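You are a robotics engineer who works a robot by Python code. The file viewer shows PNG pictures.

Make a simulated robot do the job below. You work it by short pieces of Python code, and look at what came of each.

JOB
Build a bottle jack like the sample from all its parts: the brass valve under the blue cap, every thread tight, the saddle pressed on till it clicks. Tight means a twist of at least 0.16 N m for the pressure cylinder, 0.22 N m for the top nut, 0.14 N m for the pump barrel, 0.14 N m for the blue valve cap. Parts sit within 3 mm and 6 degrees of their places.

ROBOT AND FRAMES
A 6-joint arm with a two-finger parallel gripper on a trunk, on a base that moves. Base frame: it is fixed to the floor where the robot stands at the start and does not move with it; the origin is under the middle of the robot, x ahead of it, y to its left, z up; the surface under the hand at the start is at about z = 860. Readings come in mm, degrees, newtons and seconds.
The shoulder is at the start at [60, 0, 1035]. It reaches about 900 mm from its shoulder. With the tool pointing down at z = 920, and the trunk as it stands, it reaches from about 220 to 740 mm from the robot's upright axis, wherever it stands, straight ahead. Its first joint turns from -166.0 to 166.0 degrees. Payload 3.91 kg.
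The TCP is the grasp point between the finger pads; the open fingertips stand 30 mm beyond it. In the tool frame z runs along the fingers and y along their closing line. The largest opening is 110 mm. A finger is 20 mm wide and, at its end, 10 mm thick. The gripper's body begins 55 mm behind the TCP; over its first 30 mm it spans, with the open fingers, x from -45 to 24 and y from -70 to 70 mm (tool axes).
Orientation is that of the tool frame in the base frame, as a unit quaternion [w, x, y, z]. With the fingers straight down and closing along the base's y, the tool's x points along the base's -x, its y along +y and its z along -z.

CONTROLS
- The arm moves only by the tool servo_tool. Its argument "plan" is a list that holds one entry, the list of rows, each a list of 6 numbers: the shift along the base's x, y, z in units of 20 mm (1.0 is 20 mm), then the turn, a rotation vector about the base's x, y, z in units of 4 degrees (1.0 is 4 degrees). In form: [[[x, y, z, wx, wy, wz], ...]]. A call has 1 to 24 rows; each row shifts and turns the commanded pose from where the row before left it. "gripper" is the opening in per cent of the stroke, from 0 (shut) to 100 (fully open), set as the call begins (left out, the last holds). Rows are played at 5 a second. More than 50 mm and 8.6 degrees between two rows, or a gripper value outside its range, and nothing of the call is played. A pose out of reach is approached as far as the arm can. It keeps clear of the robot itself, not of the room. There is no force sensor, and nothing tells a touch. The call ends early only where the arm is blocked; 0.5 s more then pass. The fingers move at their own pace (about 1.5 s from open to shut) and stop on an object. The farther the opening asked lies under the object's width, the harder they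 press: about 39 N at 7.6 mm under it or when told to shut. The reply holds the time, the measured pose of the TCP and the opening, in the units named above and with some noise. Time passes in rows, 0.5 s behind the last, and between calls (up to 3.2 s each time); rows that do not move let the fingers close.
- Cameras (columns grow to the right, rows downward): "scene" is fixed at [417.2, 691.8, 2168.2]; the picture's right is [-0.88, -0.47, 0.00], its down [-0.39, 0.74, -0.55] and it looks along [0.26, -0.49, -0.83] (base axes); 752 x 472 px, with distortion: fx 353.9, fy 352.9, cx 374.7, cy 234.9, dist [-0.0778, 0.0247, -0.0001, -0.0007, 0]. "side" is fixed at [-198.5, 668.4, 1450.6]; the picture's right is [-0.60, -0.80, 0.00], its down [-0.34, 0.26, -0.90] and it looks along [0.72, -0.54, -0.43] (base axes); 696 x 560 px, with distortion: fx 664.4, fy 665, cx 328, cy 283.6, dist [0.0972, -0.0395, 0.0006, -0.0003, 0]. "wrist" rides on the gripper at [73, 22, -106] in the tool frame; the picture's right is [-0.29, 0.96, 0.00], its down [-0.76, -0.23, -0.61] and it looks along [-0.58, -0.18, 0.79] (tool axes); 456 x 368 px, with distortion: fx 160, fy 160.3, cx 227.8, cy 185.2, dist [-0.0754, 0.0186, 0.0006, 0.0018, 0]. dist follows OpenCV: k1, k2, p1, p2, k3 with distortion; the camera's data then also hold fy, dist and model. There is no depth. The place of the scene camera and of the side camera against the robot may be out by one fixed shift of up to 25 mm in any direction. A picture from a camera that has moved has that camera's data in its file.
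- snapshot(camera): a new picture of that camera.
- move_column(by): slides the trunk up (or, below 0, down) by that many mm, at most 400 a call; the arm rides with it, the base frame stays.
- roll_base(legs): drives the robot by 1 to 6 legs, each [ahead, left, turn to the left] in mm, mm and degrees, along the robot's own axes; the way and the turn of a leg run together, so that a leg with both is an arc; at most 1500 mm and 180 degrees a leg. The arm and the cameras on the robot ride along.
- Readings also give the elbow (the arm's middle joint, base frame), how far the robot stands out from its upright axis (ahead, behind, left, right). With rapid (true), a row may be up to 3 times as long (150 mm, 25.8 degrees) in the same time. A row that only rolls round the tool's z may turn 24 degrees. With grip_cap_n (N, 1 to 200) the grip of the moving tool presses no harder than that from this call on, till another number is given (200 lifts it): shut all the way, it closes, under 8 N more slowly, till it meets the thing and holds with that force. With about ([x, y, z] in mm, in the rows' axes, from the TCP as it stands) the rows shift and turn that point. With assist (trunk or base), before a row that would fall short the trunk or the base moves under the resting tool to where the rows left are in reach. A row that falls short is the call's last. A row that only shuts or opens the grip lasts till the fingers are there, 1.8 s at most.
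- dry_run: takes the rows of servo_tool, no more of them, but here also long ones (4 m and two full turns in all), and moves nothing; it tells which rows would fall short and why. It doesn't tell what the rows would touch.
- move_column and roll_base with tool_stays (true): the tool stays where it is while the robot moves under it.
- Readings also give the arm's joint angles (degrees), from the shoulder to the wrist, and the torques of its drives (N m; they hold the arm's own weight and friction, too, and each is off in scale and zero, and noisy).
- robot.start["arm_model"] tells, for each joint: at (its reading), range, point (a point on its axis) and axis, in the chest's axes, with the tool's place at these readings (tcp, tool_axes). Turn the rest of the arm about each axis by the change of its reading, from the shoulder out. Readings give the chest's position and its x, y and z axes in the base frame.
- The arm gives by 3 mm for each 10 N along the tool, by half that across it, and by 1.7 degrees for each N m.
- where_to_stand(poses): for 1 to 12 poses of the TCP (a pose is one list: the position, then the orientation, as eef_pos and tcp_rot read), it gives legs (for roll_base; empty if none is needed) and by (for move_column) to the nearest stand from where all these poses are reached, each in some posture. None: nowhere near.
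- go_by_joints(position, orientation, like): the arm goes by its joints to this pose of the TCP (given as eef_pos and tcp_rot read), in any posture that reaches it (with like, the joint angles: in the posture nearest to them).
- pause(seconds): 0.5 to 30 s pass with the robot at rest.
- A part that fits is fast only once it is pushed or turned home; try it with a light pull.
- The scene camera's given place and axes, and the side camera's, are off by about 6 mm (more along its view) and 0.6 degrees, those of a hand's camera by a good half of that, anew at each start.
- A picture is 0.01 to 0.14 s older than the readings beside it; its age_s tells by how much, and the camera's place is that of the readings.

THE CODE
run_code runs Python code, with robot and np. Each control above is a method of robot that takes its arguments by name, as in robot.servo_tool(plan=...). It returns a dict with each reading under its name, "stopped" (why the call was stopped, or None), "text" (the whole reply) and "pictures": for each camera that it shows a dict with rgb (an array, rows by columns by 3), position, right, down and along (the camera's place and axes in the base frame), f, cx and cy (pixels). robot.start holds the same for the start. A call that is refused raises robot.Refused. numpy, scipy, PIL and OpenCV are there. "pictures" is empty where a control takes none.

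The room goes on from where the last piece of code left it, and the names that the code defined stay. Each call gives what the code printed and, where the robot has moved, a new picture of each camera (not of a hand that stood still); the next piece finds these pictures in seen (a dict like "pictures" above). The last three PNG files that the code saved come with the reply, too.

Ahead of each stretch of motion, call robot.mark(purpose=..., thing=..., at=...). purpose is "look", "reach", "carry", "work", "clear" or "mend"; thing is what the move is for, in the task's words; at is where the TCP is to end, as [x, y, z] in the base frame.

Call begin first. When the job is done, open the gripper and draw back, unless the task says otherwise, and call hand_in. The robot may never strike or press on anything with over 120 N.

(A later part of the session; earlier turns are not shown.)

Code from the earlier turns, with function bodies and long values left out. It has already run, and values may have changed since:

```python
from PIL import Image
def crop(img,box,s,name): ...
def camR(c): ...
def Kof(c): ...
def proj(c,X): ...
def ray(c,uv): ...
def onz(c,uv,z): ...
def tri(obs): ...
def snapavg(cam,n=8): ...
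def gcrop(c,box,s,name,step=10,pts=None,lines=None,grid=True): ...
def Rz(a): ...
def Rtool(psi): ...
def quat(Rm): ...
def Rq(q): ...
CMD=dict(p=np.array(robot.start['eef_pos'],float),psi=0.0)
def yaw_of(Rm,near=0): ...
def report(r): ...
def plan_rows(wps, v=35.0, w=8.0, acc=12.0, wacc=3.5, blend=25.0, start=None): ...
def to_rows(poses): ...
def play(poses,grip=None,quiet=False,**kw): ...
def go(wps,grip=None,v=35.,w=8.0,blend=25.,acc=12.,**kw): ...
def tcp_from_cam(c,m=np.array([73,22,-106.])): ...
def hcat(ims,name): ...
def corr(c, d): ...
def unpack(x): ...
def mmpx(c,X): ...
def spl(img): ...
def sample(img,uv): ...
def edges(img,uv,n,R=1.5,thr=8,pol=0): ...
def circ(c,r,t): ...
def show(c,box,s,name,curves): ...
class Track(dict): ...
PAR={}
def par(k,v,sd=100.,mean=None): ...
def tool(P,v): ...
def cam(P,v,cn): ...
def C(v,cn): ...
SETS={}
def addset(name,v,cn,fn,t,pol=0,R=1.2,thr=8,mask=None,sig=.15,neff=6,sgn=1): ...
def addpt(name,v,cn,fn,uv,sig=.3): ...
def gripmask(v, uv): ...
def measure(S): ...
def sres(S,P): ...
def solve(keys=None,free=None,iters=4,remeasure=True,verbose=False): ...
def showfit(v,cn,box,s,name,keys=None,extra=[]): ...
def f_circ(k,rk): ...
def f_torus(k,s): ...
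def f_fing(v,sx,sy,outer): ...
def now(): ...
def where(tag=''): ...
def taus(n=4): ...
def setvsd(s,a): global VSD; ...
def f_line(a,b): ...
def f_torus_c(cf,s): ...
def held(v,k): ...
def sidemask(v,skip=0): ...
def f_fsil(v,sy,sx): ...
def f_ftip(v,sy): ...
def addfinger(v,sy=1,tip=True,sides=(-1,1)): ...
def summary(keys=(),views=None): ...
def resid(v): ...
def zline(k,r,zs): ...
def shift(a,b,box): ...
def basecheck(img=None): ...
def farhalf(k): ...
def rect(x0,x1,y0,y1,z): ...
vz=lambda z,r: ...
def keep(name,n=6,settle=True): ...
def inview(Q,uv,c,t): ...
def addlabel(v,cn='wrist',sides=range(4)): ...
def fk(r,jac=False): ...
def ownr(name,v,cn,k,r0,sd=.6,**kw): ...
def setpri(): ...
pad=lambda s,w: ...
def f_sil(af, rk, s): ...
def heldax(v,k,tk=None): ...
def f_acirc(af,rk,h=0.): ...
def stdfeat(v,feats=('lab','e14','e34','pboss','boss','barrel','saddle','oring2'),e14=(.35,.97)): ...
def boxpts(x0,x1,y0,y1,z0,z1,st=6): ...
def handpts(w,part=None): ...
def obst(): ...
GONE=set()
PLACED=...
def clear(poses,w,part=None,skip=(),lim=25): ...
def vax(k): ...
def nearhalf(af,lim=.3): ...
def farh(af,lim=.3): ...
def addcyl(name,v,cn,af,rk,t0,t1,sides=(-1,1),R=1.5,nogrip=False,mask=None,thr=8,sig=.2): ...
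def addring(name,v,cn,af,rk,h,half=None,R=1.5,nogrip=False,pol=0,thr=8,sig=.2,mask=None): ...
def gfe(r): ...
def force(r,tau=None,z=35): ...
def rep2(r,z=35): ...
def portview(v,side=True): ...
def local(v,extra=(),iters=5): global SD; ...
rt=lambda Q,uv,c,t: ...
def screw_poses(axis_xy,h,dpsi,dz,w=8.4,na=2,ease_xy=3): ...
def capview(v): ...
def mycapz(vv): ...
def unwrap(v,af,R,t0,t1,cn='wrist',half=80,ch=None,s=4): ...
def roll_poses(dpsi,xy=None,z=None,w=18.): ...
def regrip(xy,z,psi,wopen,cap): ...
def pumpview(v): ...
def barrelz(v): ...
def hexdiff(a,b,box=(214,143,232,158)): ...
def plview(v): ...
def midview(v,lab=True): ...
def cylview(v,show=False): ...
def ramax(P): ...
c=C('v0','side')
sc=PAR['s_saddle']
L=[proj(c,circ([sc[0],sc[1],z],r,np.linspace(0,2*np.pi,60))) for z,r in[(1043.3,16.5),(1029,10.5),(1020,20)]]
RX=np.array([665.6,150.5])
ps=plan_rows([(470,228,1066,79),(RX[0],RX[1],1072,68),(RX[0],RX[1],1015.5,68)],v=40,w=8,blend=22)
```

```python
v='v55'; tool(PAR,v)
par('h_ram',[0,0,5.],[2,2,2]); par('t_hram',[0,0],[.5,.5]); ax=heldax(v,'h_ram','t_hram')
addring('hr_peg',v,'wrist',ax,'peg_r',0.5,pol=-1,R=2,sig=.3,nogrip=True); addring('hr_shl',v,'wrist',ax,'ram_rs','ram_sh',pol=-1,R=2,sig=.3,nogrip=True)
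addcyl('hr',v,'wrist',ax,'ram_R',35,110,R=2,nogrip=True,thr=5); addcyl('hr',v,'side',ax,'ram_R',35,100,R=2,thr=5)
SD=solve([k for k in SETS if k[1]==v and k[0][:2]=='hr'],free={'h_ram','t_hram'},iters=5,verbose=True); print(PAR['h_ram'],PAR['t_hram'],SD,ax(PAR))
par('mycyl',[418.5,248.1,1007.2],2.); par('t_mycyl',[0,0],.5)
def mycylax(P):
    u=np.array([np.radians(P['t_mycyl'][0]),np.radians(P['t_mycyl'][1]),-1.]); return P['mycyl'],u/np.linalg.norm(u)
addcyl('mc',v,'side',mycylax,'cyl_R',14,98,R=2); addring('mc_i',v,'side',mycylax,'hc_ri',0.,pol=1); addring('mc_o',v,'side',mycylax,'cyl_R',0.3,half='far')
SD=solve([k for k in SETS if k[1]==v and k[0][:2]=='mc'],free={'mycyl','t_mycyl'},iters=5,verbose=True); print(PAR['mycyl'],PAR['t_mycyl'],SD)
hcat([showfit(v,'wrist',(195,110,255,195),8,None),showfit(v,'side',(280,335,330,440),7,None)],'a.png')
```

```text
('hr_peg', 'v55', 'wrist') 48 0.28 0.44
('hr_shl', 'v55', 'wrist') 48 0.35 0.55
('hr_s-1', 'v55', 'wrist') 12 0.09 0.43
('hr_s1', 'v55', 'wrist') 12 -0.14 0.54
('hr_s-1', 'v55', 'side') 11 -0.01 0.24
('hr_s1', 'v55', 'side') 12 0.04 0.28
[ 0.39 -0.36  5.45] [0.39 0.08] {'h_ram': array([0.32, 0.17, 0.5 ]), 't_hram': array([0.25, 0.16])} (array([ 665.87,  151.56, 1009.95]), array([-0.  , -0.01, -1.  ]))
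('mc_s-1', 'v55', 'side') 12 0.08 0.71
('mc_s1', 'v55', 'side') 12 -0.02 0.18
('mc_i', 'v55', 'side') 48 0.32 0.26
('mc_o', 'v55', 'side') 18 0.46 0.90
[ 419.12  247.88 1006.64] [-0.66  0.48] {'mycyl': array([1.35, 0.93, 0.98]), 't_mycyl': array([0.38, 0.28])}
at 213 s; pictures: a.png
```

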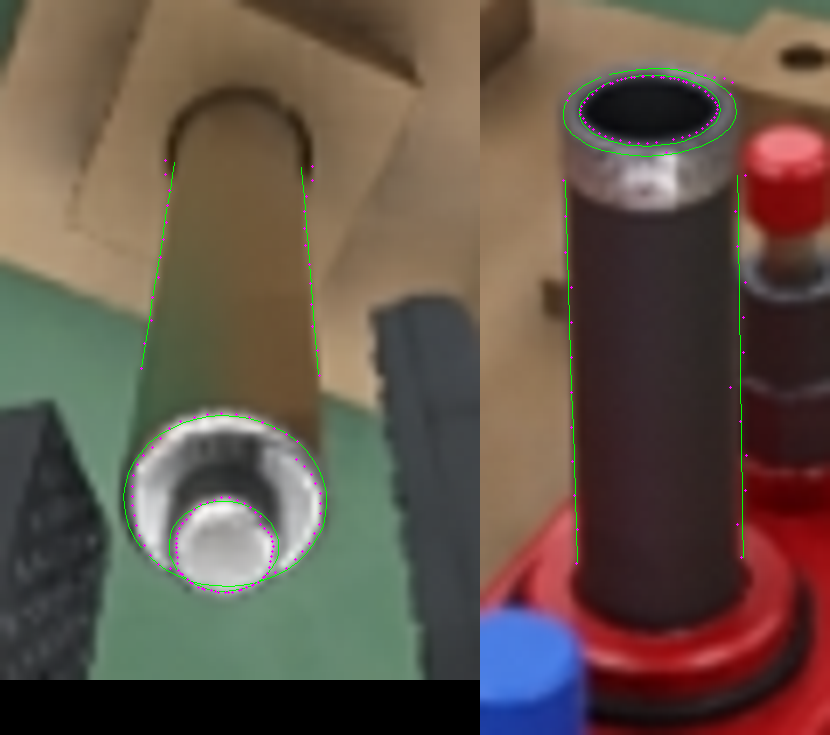

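```python
r=play([np.r_[RX,1015.5,68]],grip=0,grip_cap_n=38)
GONE.add('ram')
tgt=np.array([418.6,248.1])-(Rtool(68)@np.r_[.39,0,0])[:2]+[1.0,0]
robot.mark(purpose='carry',thing='ram',at=[round(tgt[0],1),round(tgt[1],1),1159])
ps=plan_rows([(RX[0],RX[1],1075,68),(540,198,1172,68),(tgt[0],tgt[1],1176,68),(tgt[0],tgt[1],1159,68)],v=26,acc=8,blend=30)
print(len(ps)); clear(ps,21,part=(12,5,146))
if 19<r['gripper_width']<23:
    r=play(ps); rep2(r,z=60); V=keep('v56')
```

```text
t=214.2 pos=[ 664.9  151.8 1016.4] cmd=[ 665.6  150.5 1015.5] psi=68.24/68.00 tilt=[-0.03 -0.16] w=21.3 stop=None
   q=[-14.1, 56.5, 0.0, 34.8, -0.1, 88.7, -54.2] tau=[-0.23, -20.97, 0.23, -7.37, -0.04, 0.08, -0.06] chest=[0.8, 1.1, 1034.3]
16
clearance {('part', 'mycyl'): (5.5, [420.0, 248.0, 1159.0, 68.0])}
t=217.8 pos=[ 417.5  249.5 1161.5] cmd=[ 419.75  248.46 1159.  ] psi=68.24/68.00 tilt=[-0.03 -0.16] w=21.3 stop=None
   q=[-34.8, 20.4, 0.0, 68.0, -0.1, 91.7, -33.5] tau=[-0.77, -13.11, 0.04, -8.71, -0.03, 0.15, 0.03] chest=[-0.4, 1.3, 1034.9]
   F,Tz [ 0.3  -0.03 -3.2   0.04]
v56 tau [-0.14, -13.55, 0.03, -8.66, -0.02, 0.06, -0.03] w 21.3 eef [417.5, 249.8, 1161.5]
at 218 s; pictures: scene, wrist, side
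```

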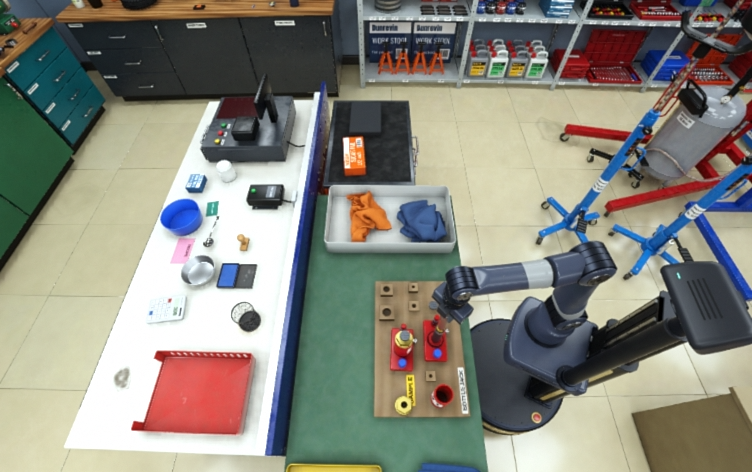

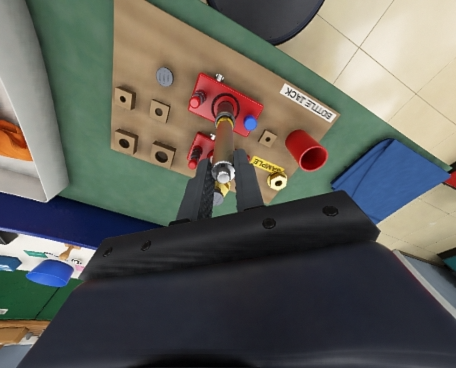

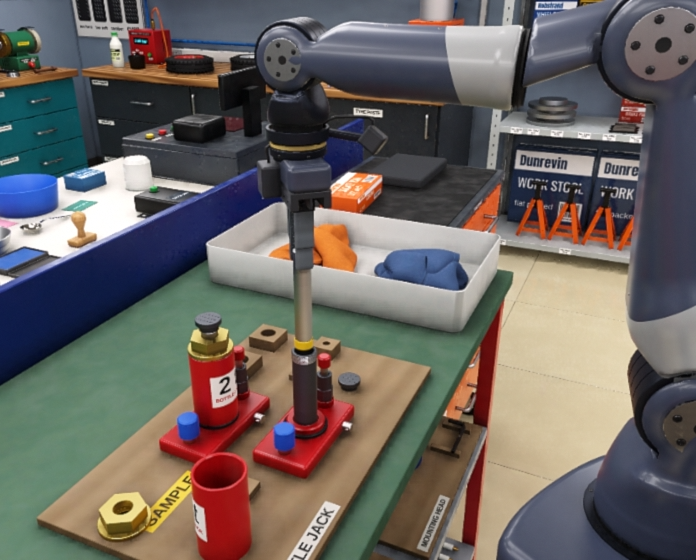

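```python
v='v56'
hcat([gcrop(C(v,'wrist'),(205,90,245,140),14,None,step=5),gcrop(C(v,'side'),(284,325,324,375),14,None,step=5)],'a.png')
```

```text
at 218 s; pictures: a.png
```

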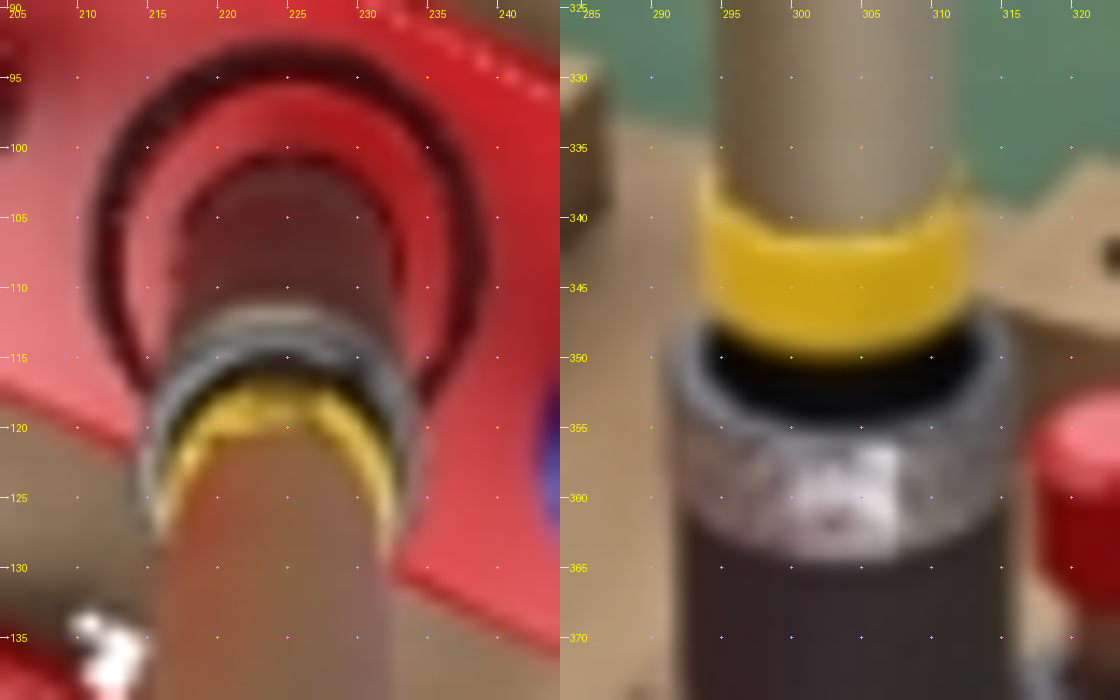

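```python
v='v56'; midview(v); 
addring('mc_i',v,'side',mycylax,'hc_ri',0.,pol=1,half='near'); addring('mc_i',v,'wrist',mycylax,'hc_ri',0.,pol=1,half='near',nogrip=True,R=1.2)
addcyl('mc',v,'side',mycylax,'cyl_R',2,98,R=1.5); addcyl('mc',v,'wrist',mycylax,'cyl_R',20,98,R=1.2,nogrip=True)
par('h_ram2',[0.39,0,5.4],[.7,.4,1]); par('t_hram2',[0.3,0],[.7,.5]); ax=heldax(v,'h_ram2','t_hram2'); par('pis_r',11.9,.4); par('ram_L',140.5,1.5); par('pis_top',130.5,2.)
addring('hr_peg',v,'wrist',ax,'peg_r',0.5,pol=-1,R=2,sig=.3,nogrip=True); addring('hr_shl',v,'wrist',ax,'ram_rs','ram_sh',pol=-1,R=2,sig=.3,nogrip=True,half='near')
addcyl('hr',v,'wrist',ax,'ram_R',45,120,R=1.5,nogrip=True,thr=5); addcyl('hr',v,'side',ax,'ram_R',35,125,R=1.5,thr=5)
addcyl('hrp',v,'side',ax,'pis_r',132,139,R=1.5); addring('hrp_b',v,'side',ax,'pis_r','ram_L',half='near',pol=-1); addring('hrp_b',v,'wrist',ax,'pis_r','ram_L',half='near',pol=-1,nogrip=True,R=1.2)
par('ram_R2',10.6,.3)
local(v,extra={'h_ram2','t_hram2','pis_r','ram_L','mycyl','t_mycyl','ram_R'},iters=6); summary(['h_ram2','t_hram2','pis_r','ram_L','mycyl','t_mycyl','ram_R'],[v])
a,u=ax(PAR); foot=a+PAR['ram_L']*u; print('top',a,'foot',foot,'foot-mouth',foot-PAR['mycyl'])
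hcat([showfit(v,'wrist',(205,90,245,140),14,None),showfit(v,'side',(284,325,324,375),14,None)],'a.png')
```

```text
h_ram2 [1.01 0.08 5.52] [0.21 0.15 0.38]
t_hram2 [-0.25 -0.34] [0.1  0.11]
pis_r [12.01] [0.1]
ram_L [139.72] [0.46]
mycyl [ 418.21  248.45 1007.87] [0.25 0.19 0.29]
t_mycyl [ 0.25 -0.15] [0.24 0.19]
ram_R [10.82] [0.08]
v56 fit [ 418.02  249.78 1160.26] fit-cmd [-1.73  1.32  1.26] dpsi 0.33 tilt [ 0.1  -0.15] cam-cmd [-1.52  0.89  0.72] eef-cmd [-2.25  1.34  2.5 ]
top [ 417.58  248.86 1154.74] foot [ 418.81  248.75 1015.03] foot-mouth [0.61 0.3  7.16]
at 218 s; pictures: a.png
```

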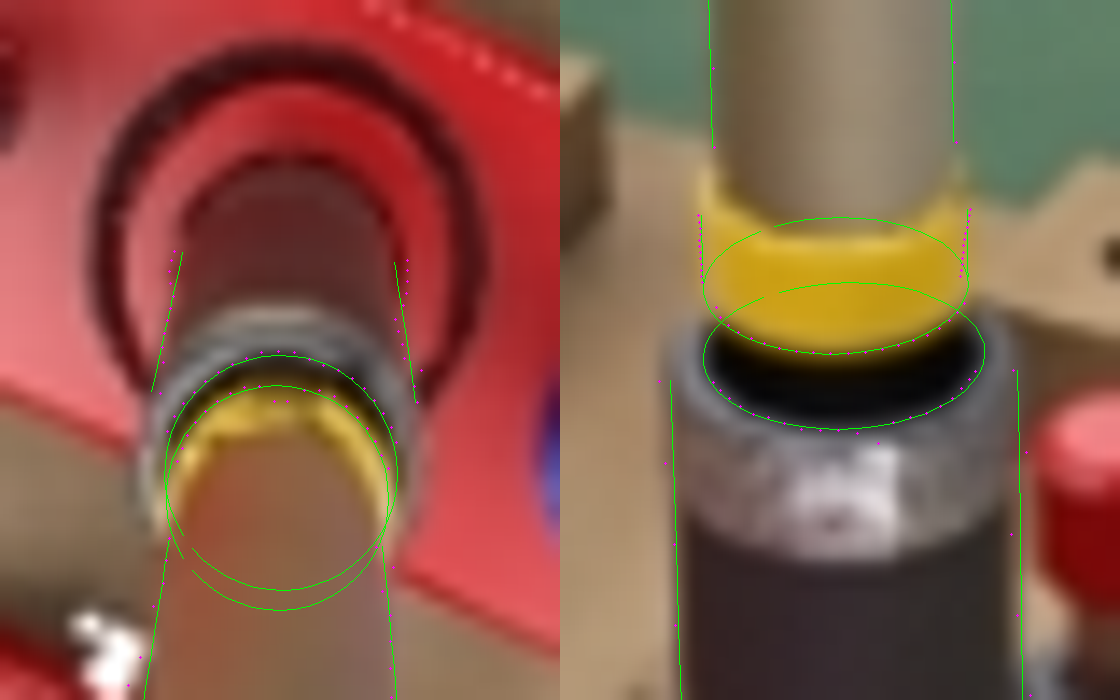

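```python
robot.mark(purpose='carry',thing='ram',at=[419.6,248.0,1044])
p0=CMD['p'].copy(); x,y=p0[0]-.5,p0[1]-.3
r=play([[x,y,1156,68],[x,y,1152,68],[x,y,1148.5,68],[x,y,1146,68]]); rep2(r,z=140); where()
V=keep('v57',settle=False)
hcat([gcrop(C('v57','wrist'),(205,90,245,140),14,None,step=5),gcrop(C('v57','side'),(284,325,324,375),14,None,step=5)],'a.png')
```

```text
t=219.4 pos=[ 419.   247.4 1146.3] cmd=[ 419.25  248.16 1146.  ] psi=68.24/68.00 tilt=[-0.03 -0.16] w=21.3 stop=None
   q=[-34.7, 20.5, 0.0, 70.1, 0.0, 89.5, -33.6] tau=[0.38, -13.21, -0.05, -8.48, -0.06, -0.02, -0.06] chest=[-0.4, 1.4, 1034.9]
   F,Tz [-0.33  0.01 -2.67 -0.04]
 true [ 419.33  248.94 1146.63] err [0.08 0.78 0.63] psi 68.33 tilt [ 0.   -0.02]
v57 tau [0.38, -13.21, -0.05, -8.48, -0.06, -0.02, -0.06] w 21.3 eef [419.0, 247.4, 1146.3]
at 219 s; pictures: scene, wrist, side, a.png
```

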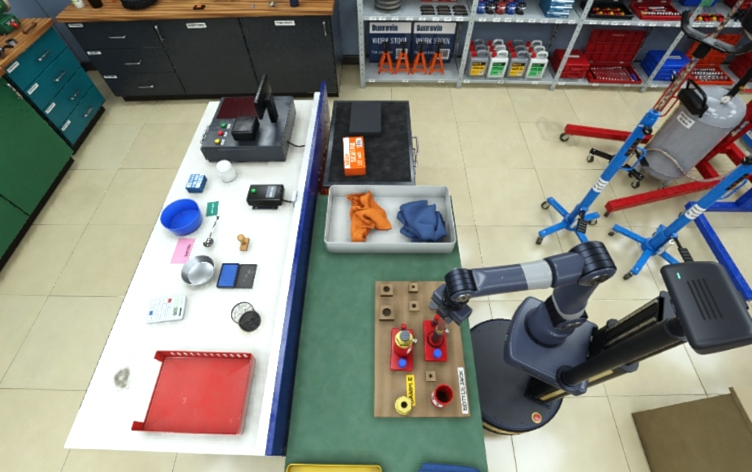

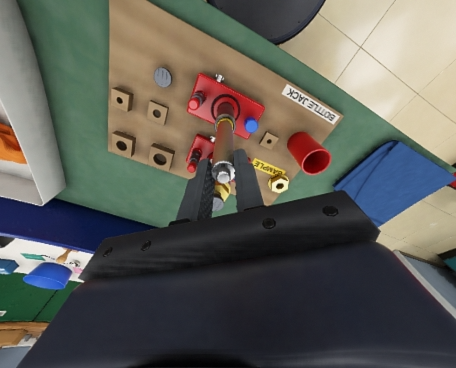

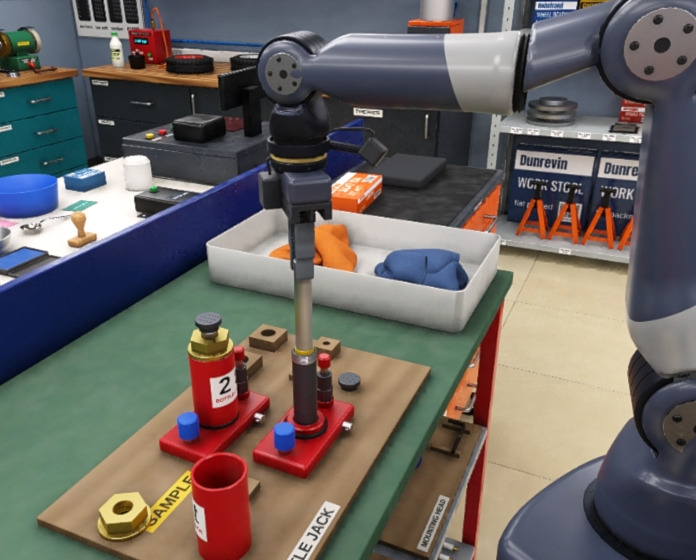

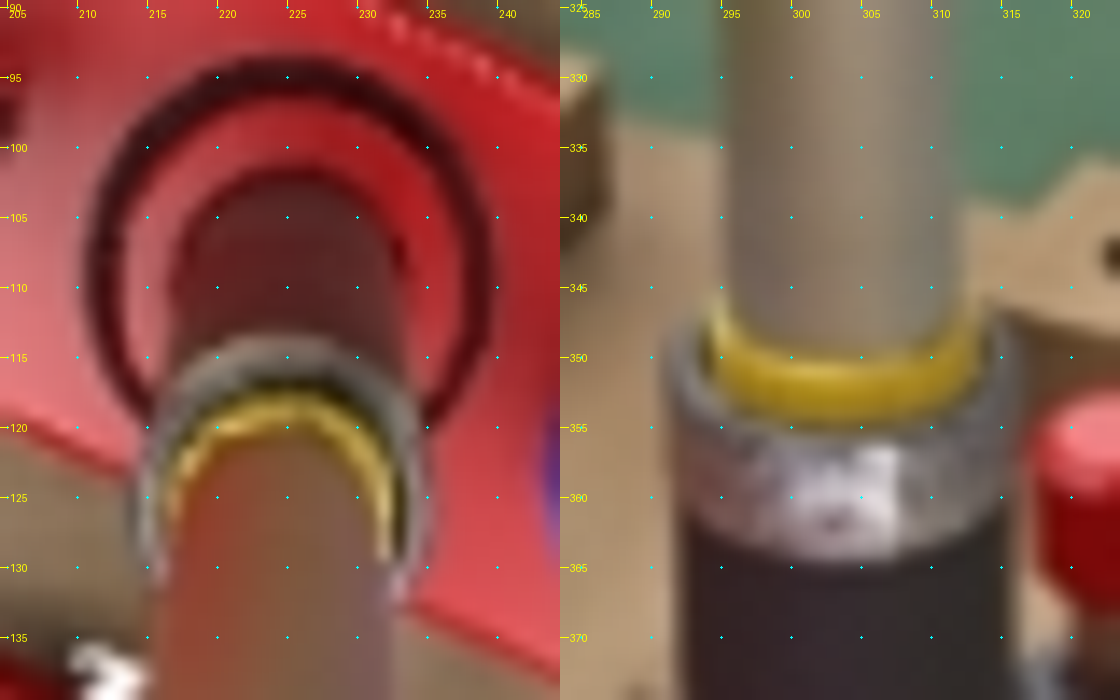

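```python
r=go([(419.7,248.4,1046,68)],v=20,acc=8,quiet=True); F=force(r,z=60); print(F,r['eef_pos'])
if not r['stopped'] and F[2]<8:
    r=play([[419.7,248.4,1042.5,68],[419.7,248.4,1040,68],[419.7,248.4,1039,68]]); rep2(r,z=60); where()
V=keep('v58',settle=False); basecheck(V['side']['rgb'])
```

```text
[-0.16 -0.17 -2.96 -0.04] [418.3, 248.6, 1048.2]
t=221.9 pos=[ 418.5  248.8 1040.3] cmd=[ 419.7  248.4 1039. ] psi=68.40/68.00 tilt=[-0.03 -0.16] w=21.5 stop=None
   q=[-34.7, 24.8, 0.0, 83.0, 0.0, 72.3, -33.5] tau=[0.49, -13.08, 0.07, -7.32, 0.01, -0.08, -0.06] chest=[-0.4, 1.4, 1035.0]
   F,Tz [-0.51 -0.27 -0.43 -0.03]
 true [ 419.3   249.9  1040.49] err [-0.4   1.5   1.49] psi 68.29 tilt [-0.15 -0.13]
v58 tau [0.49, -13.08, 0.07, -7.32, 0.01, -0.08, -0.06] w 21.5 eef [418.5, 248.8, 1040.3]
{'port': (19.38, 8.08), 'corner1': (-1.02, -0.51), 'corner2': (-1.47, -0.11), 'knob': (-0.37, 0.28), 'corner3': (0.1, 0.1), 'scap': (-0.12, 0.04), 'saddle': (-0.04, -0.0)}
at 222 s; pictures: scene, wrist, side
```

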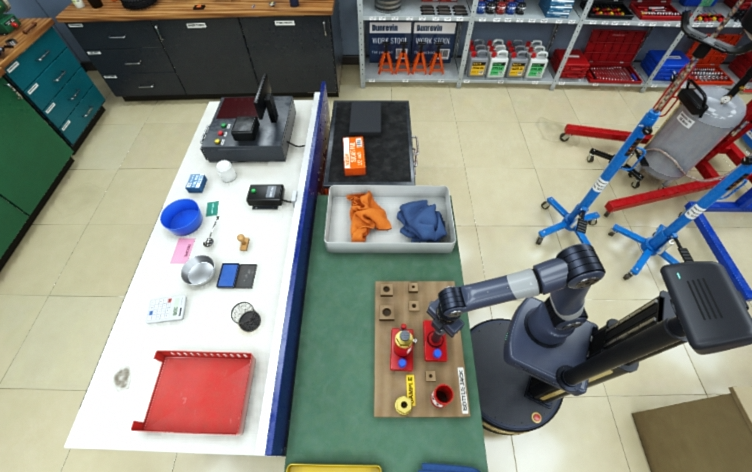

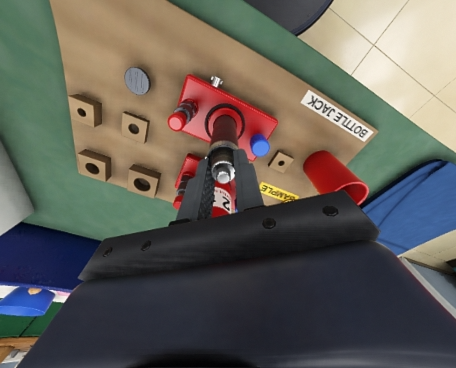

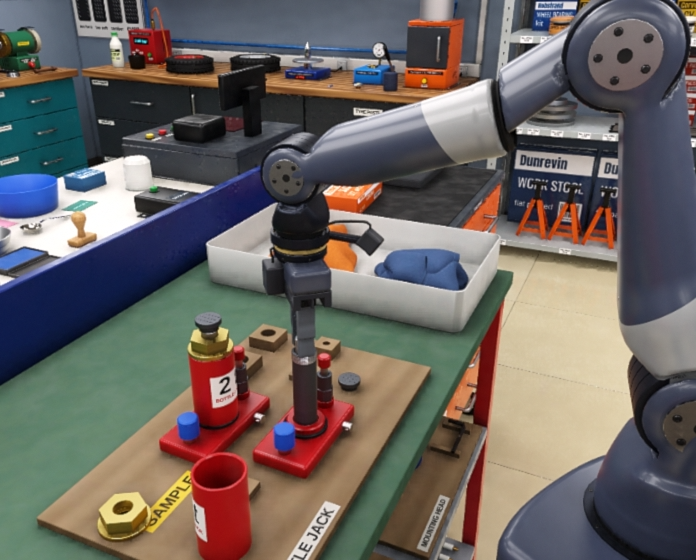

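```python
print([k for k in SETS if k[0].startswith('res')], PAR['res'],PAR['res_ri'],PAR['res_ro'])
def unwrap(c,ctr,R,z0,z1,a0=0,a1=360,s=4):
    az=np.radians(np.arange(a0,a1,0.5)); zz=np.arange(z1,z0,-1/s)
    A,Z=np.meshgrid(az,zz); P=np.stack([ctr[0]+R*np.cos(A),ctr[1]+R*np.sin(A),Z],-1)
    uv=proj(c,P.reshape(-1,3)).reshape(*A.shape,2); im=sample(c['rgb'],uv)
    vis=((np.array(c['position'])-P)[...,:2]*np.stack([np.cos(A),np.sin(A)],-1)).sum(-1)>0
    im=(im*vis[...,None]).clip(0,255).astype(np.uint8); I=Image.fromarray(im)
    from PIL import ImageDraw
    d=ImageDraw.Draw(I)
    for a in range(a0,a1,30): d.line([((a-a0)*2,0),((a-a0)*2,8)],fill=(255,255,0)); d.text(((a-a0)*2+2,8),str(a),fill=(255,255,0))
    for z in range(int(z0//10+1)*10,int(z1),10): d.text((0,(z1-z)*s-5),str(z),fill=(0,255,255))
    return I
def vcat(ims,name):
    o=Image.new('RGB',(max(i.width for i in ims),sum(i.height for i in ims))); y=0
    for i in ims: o.paste(i,(0,y)); y+=i.height
    o.save(name); return o
a=vcat([unwrap(C('v58','side'),PAR['res'],29.5,868,975,-60,300,3),unwrap(C('v50','wrist'),PAR['res'],29.5,868,975,-60,300,3),unwrap(C('v0','scene'),PAR['res'],29.5,868,975,-60,300,3)],'a.png')
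b=vcat([unwrap(C('v58','side'),PAR['s_saddle'],29.5,888,1005,0,360,3),unwrap(C('v52','wrist'),PAR['s_saddle'],29.5,888,1005,0,360,3),unwrap(C('v0','wrist'),PAR['s_saddle'],29.5,888,1005,0,360,3)],'b.png')
```

```text
[('res_i', 'v0', 'side'), ('res', 'v0', 'scene'), ('res_i', 'v16', 'wrist'), ('res_i', 'v33', 'wrist'), ('res_i', 'v42', 'wrist')] [326.46 423.54 969.26] [25.81] [29.5]
at 222 s; pictures: a.png, b.png
```

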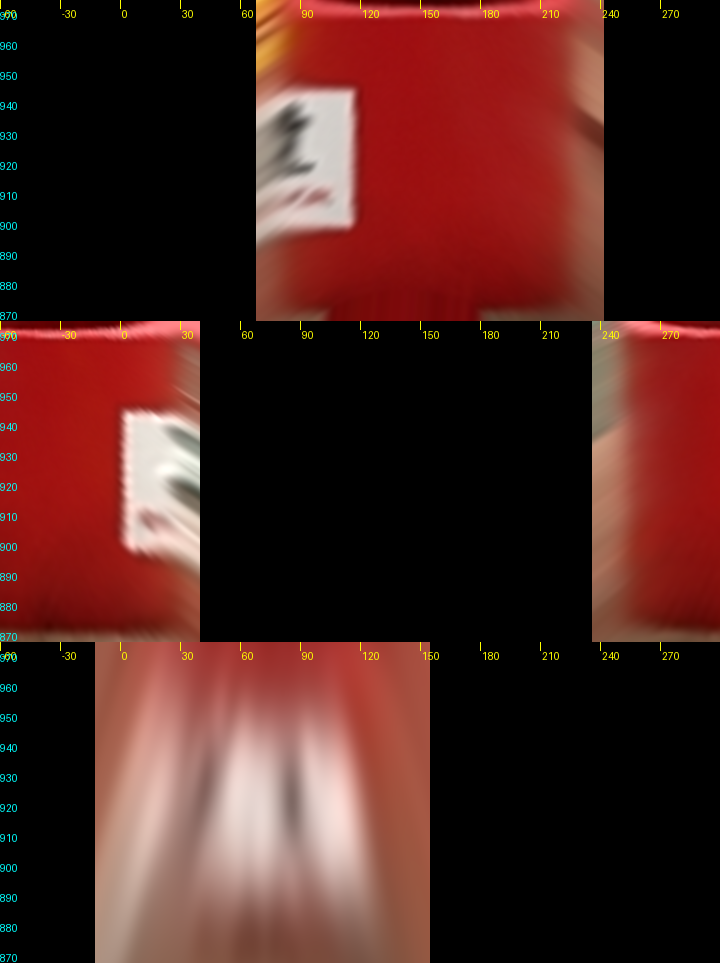

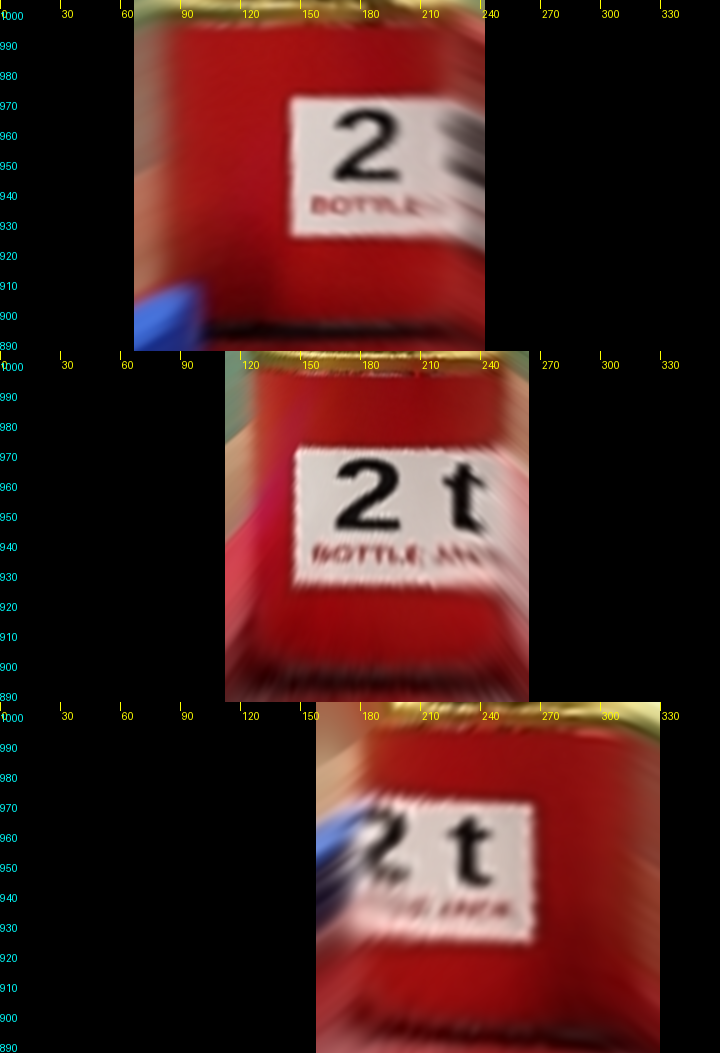

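```python
for k in [k for k in SETS if k[0].startswith('res')]: SETS.pop(k)
par('res',[326.3,422.5,970.3],3.); par('res_ri',25.8,1.); par('res_ro',29.,1.); rax=vax('res')
for v in ['v50','v51','v56']:
    addring('res_i',v,'wrist',rax,'res_ri',0.,pol=1,R=2,mask=inview); addcyl('res',v,'wrist',rax,'res_ro',5,90,R=2,mask=inview)
for v in ['v0','v58']:
    addring('res_i',v,'side',rax,'res_ri',0.,pol=1,R=2); addcyl('res',v,'side',rax,'res_ro',5,90,R=2)
SD=solve([k for k in SETS if k[0].startswith('res')],free={'res','res_ri','res_ro'},iters=6,verbose=True)
for k in SD: print(k,PAR[k],SD[k])
hcat([showfit('v50','wrist',(0,90,125,195),5,None),showfit('v58','side',(180,445,265,560),5,None)],'a.png')
def topdown(c,ctr,z,half=40,s=8):
    g=np.arange(-half,half,1/s); X,Y=np.meshgrid(g,-g); P=np.stack([ctr[0]+X,ctr[1]+Y,z+0*X],-1)
    return Image.fromarray(sample(c['rgb'],proj(c,P.reshape(-1,3)).reshape(*X.shape,2)).clip(0,255).astype(np.uint8))
hcat([topdown(C('v58','side'),PAR['nut'],892.4,s=6),topdown(C('v56','wrist'),PAR['nut'],892.4,s=6),topdown(C('v0','scene'),PAR['nut'],892.4,s=6)],'b.png')
gcrop(C('v58','side'),(90,480,160,550),12,'c.png')
```

```text
('res_i', 'v50', 'wrist') 35 -0.12 0.43
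('res_s-1', 'v50', 'wrist') 11 0.24 0.70
('res_s1', 'v50', 'wrist') 12 0.30 0.39
('res_i', 'v51', 'wrist') 36 -0.15 0.45
('res_s-1', 'v51', 'wrist') 11 -0.14 0.79
('res_s1', 'v51', 'wrist') 12 0.26 0.37
('res_i', 'v56', 'wrist') 48 -0.00 0.18
('res_s-1', 'v56', 'wrist') 12 -0.19 0.47
('res_s1', 'v56', 'wrist') 12 0.12 0.21
('res_i', 'v0', 'side') 48 0.08 0.36
('res_s-1', 'v0', 'side') 12 0.33 0.58
('res_s1', 'v0', 'side') 12 0.02 0.76
('res_i', 'v58', 'side') 48 0.06 0.33
('res_s-1', 'v58', 'side') 12 0.20 0.56
('res_s1', 'v58', 'side') 12 -0.09 0.93
res [326.55 423.76 969.33] [0.07 0.06 0.07]
res_ri [25.96] [0.06]
res_ro [28.73] [0.05]
at 222 s; pictures: a.png, b.png, c.png
```

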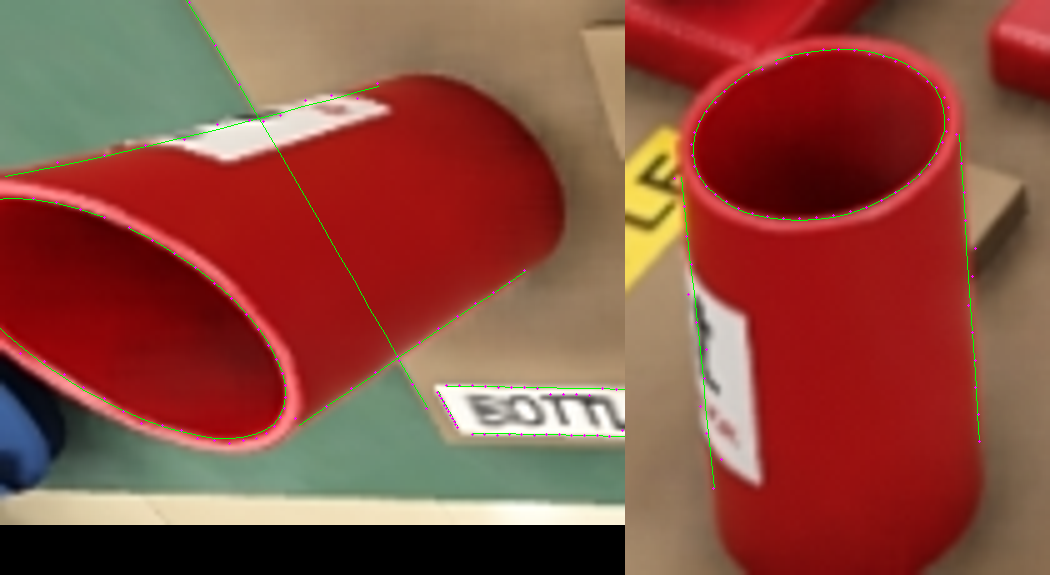

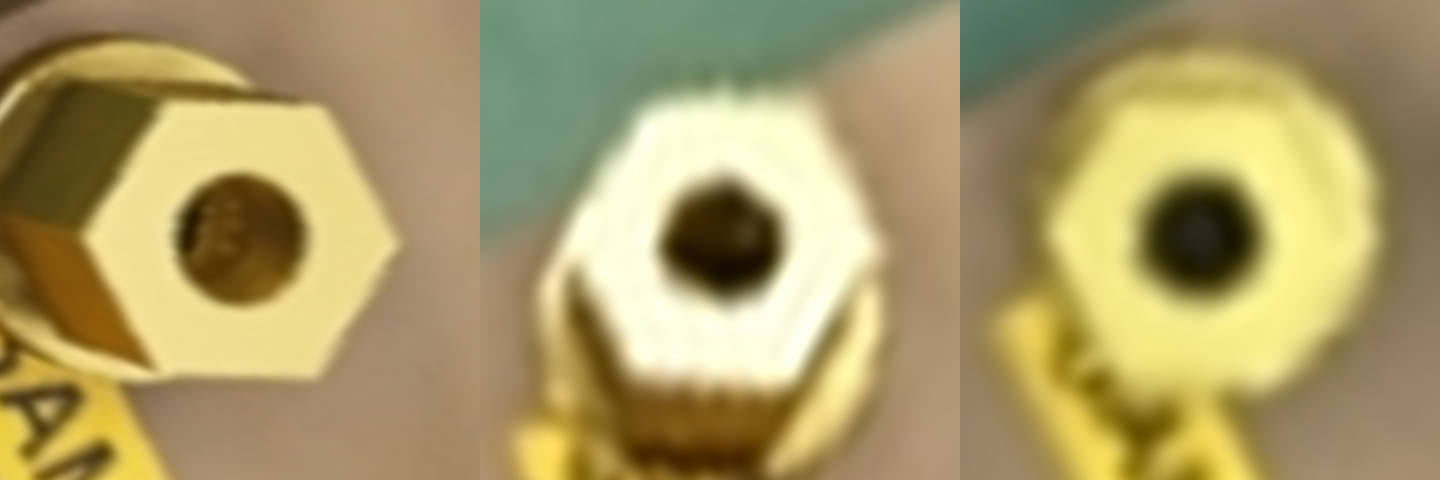

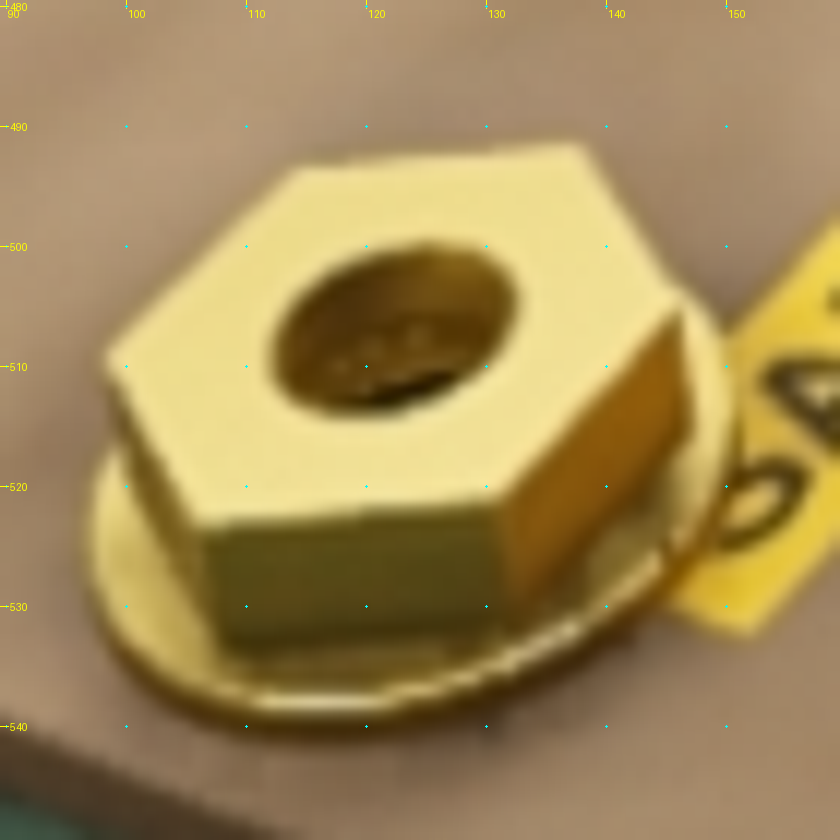

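```python
PLACED['myram']=(418.5,248.2,11.,1036)
robot.mark(purpose='clear',thing='ram',at=[419.7,248.4,1076])
ps=np.array([[419.7,248.4,1040,68],[419.7,248.4,1042,68],[419.7,248.4,1054,68],[419.7,248.4,1074,66]])
r=play(ps,grip=76,quiet=True)
TX=np.array([327.3,423.3])
robot.mark(purpose='reach',thing='reservoir tube',at=[327.3,423.3,974])
ps=plan_rows([(395,295,1078,54),(TX[0],TX[1],1035,22),(TX[0],TX[1],974,22)],v=32,w=8,blend=22); print(len(ps)); clear(ps,76)
r=play(ps)
V=keep('v59')
```

```text
10
clearance {('fing', 'myram'): (9.5, [393.0, 298.0, 1075.0, 53.0]), ('fing', 'res'): (7.3, [327.0, 423.0, 1001.0, 22.0])}
t=226.3 pos=[324.6 424.2 976.1] cmd=[327.3 423.3 974. ] psi=22.26/22.00 tilt=[0. 0.] w=75.4 stop=None
   q=[-58.0, 38.0, 0.0, 74.8, 0.0, 67.0, 35.7] tau=[-0.1, -16.72, 0.25, -6.14, 0.01, -0.05, -0.12] chest=[-0.6, 1.8, 1034.9]
v59 tau [-0.42, -16.62, -0.24, -6.67, 0.01, 0.03, -0.03] w 75.4 eef [324.5, 423.9, 977.2]
at 227 s; pictures: scene, wrist, side
```

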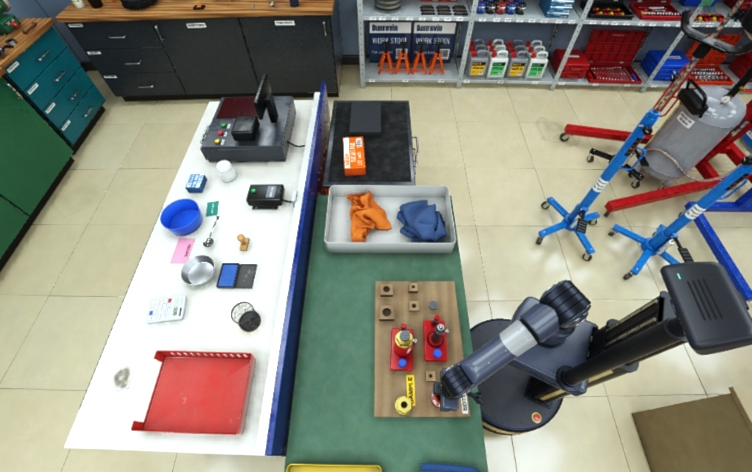

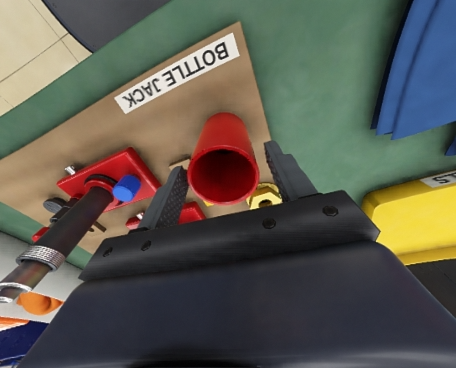

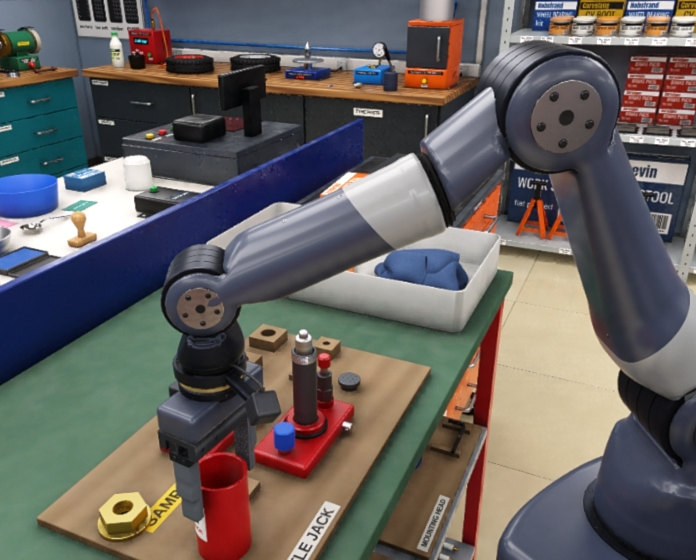

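```python
v='v59'; p,Rt=tool(PAR,v); addlabel(v)
addset('edge14',v,'wrist',f_line('c1','c4'),np.linspace(.4,.97,30),R=2,mask=inview); addset('edge34',v,'wrist',f_line('c4','c3'),np.linspace(.03,.3,15),R=2,mask=inview)
addring('res_i',v,'wrist',rax,'res_ri',0.,pol=1,R=3,nogrip=True); addcyl('res',v,'wrist',rax,'res_ro',35,95,R=3,nogrip=True)
local(v); summary([],[v]); p,Rt=tool(PAR,v); print('h',Rt.T@(PAR['res']-p))
par('h_res',Rt.T@(PAR['res']-p),2.); par('t_res',[0,0],.3); ax=heldax(v,'h_res','t_res')
addring('hres_i',v,'wrist',ax,'res_ri',0.,pol=1,R=2,nogrip=True); addcyl('hres',v,'wrist',ax,'res_ro',35,95,R=2,nogrip=True)
solve([k for k in SETS if k[1]==v and k[0][:4]=='hres'],free={'h_res'},iters=4,verbose=True); print(PAR['h_res'])
par('myram',[418.4,248.2,1035.3],[.5,.5,3]); mrax=vax('myram')
addring('mr_peg',v,'side',mrax,'peg_r',.5,pol=-1,R=2,sig=.3); addring('mr_shl',v,'side',mrax,'ram_rs','ram_sh',pol=-1,R=2,sig=.3,half='near')
solve([k for k in SETS if k[1]==v and k[0][:2]=='mr'],free={'myram'},iters=4,verbose=True); print(PAR['myram'])
hcat([showfit(v,'wrist',(160,100,290,215),6,None),showfit(v,'side',(285,320,325,375),12,None)],'a.png')
```

```text
v59 fit [325.66 423.94 975.61] fit-cmd [-1.64  0.64  1.61] dpsi 0.37 tilt [0.06 0.07] cam-cmd [-3.09  0.61  2.67] eef-cmd [-2.8  0.6  3.2]
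h [-0.75 -0.51  6.27]
('hres_i', 'v59', 'wrist') 48 0.02 0.61
('hres_s-1', 'v59', 'wrist') 12 0.16 0.24
('hres_s1', 'v59', 'wrist') 12 -0.29 0.35
[-0.52 -0.49  6.39]
('mr_peg', 'v59', 'side') 48 -0.07 0.44
('mr_shl', 'v59', 'side') 20 -0.15 0.29
[ 418.67  248.64 1034.37]
at 227 s; pictures: a.png
```

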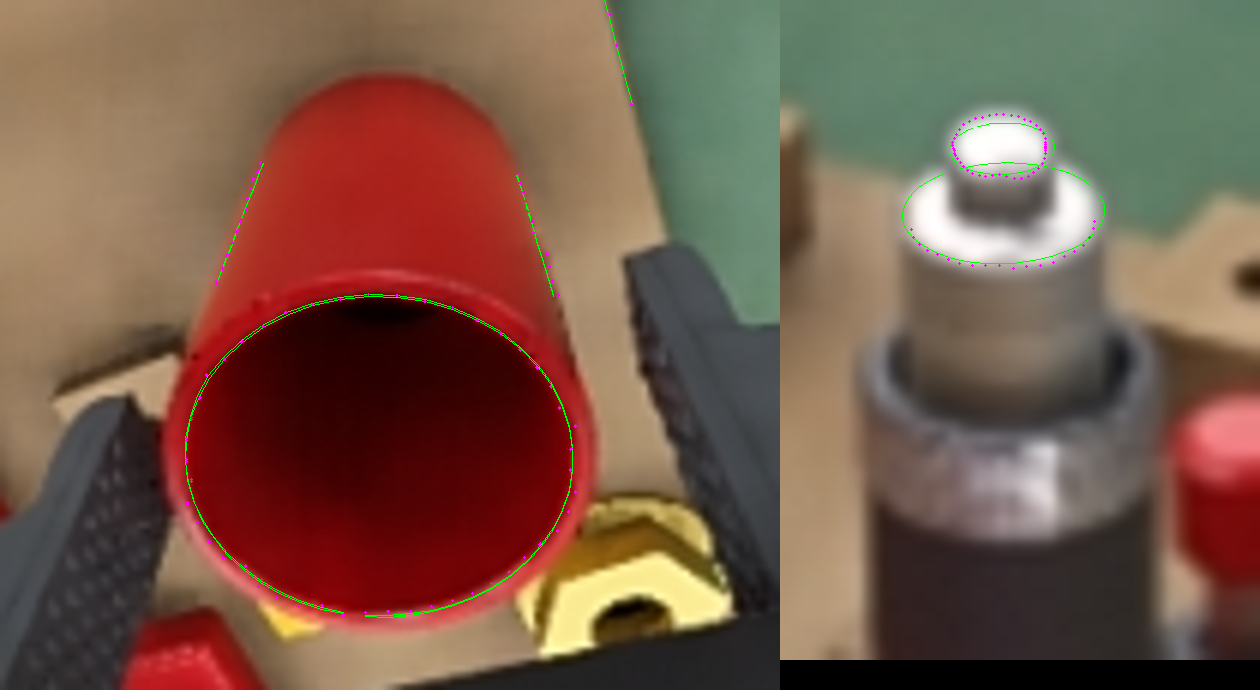

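```python
r=play([np.r_[TX,974,22]],grip=0,grip_cap_n=24)
GONE.add('res')
BO=np.array([418.7,248.3]); tgt=BO-(Rtool(171)@np.r_[-.5,0,0])[:2]+[1.1,-.2]
robot.mark(purpose='carry',thing='reservoir tube',at=[round(tgt[0],1),round(tgt[1],1),1014])
ps=plan_rows([(TX[0],TX[1],1010,26),(365,350,1140,80),(tgt[0],tgt[1],1170,125),(tgt[0],tgt[1],1014,171)],v=30,w=8.2,acc=10,blend=28)
print(len(ps)); clear(ps,58,part=(29,6,106)); print(ps.round(0)[9:])
```

```text
t=227.9 pos=[324.9 423.9 977. ] cmd=[327.3 423.3 974. ] psi=22.26/22.00 tilt=[0. 0.] w=58.2 stop=None
   q=[-58.0, 37.9, 0.0, 74.8, 0.0, 67.2, 35.7] tau=[0.01, -16.83, -0.12, -6.05, 0.16, 0.12, -0.09] chest=[-0.4, 1.9, 1033.6]
21
clearance {('part', 'myram'): (16.2, [420.0, 248.0, 1051.0, 160.0]), ('part', 'mycyl'): (11.3, [420.0, 248.0, 1014.0, 171.0]), ('part', 'myplunger'): (17.1, [420.0, 248.0, 1051.0, 160.0]), ('fing', 'myram'): (17.5, [420.0, 248.0, 1060.0, 158.0]), ('part', 'mybarrel'): (15.6, [420.0, 248.0, 1041.0, 163.0]), ('fing', 'mycyl'): (12.7, [420.0, 248.0, 1035.0, 165.0]), ('part', 'mycap'): (15.3, [420.0, 248.0, 1029.0, 167.0]), ('part', 'boss'): (6.2, [420.0, 248.0, 1014.0, 171.0]), ('part', 'port'): (20.3, [420.0, 248.0, 1017.0, 170.0]), ('part', 'oring'): (12.0, [420.0, 248.0, 1014.0, 171.0]), ('part', 'pboss'): (16.2, [420.0, 248.0, 1014.0, 171.0]), ('fing', 'myplunger'): (20.3, [420.0, 248.0, 1014.0, 171.0])}
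[[ 378.  327. 1147.   90.]
 [ 388.  308. 1152.   98.]
 [ 397.  290. 1158.  106.]
 [ 407.  272. 1163.  114.]
 [ 416.  257. 1163.  123.]
 [ 420.  249. 1150.  131.]
 [ 420.  248. 1124.  139.]
 [ 420.  248. 1096.  147.]
 [ 420.  248. 1069.  155.]
 [ 420.  248. 1041.  163.]
 [ 420.  248. 1023.  168.]
 [ 420.  248. 1014.  171.]]
at 228 s; pictures: scene, wrist, side
```

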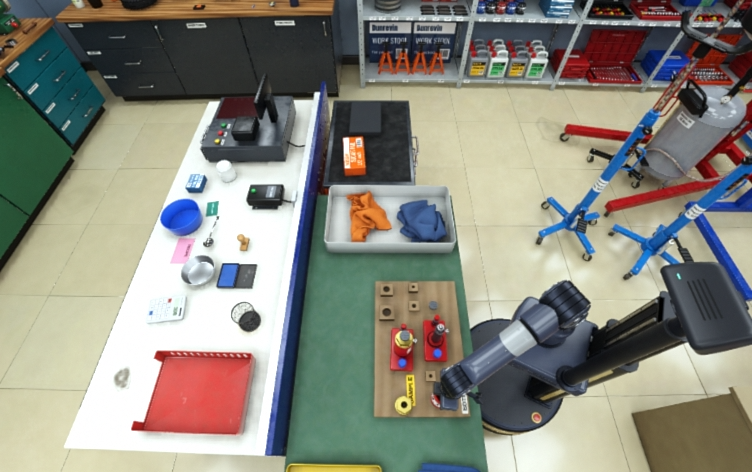

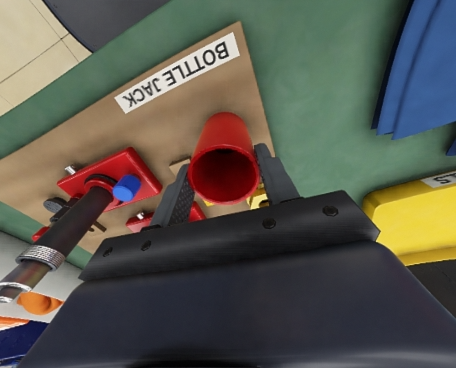

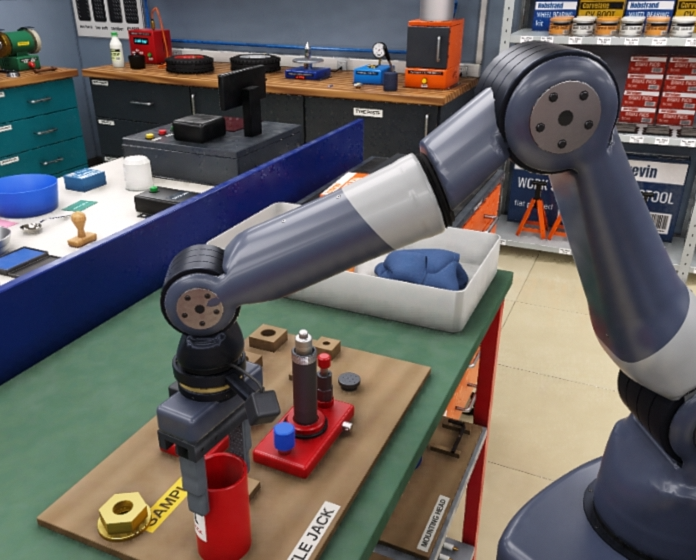

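```python
r=play(ps); rep2(r,z=60); V=keep('v60')
hcat([gcrop(C('v60','wrist'),(170,85,280,215),6,None),gcrop(C('v60','side'),(275,350,345,450),8,None)],'a.png')
```

```text
t=232.6 pos=[ 419.9  248.1 1014.3] cmd=[ 420.29  248.02 1014.  ] psi=170.94/171.00 tilt=[-0.12 -0.11] w=57.9 stop=None
   q=[-34.6, 26.6, 0.0, 85.2, 0.0, 68.3, -136.3] tau=[0.24, -14.53, -0.11, -8.22, 0.02, 0.14, -0.07] chest=[-0.1, 1.4, 1033.6]
   F,Tz [ 0.16  0.04 -4.14 -0.04]
v60 tau [-0.19, -15.3, 0.06, -7.96, -0.01, 0.06, -0.02] w 57.9 eef [419.9, 248.0, 1014.0]
at 233 s; pictures: scene, wrist, side, a.png
```

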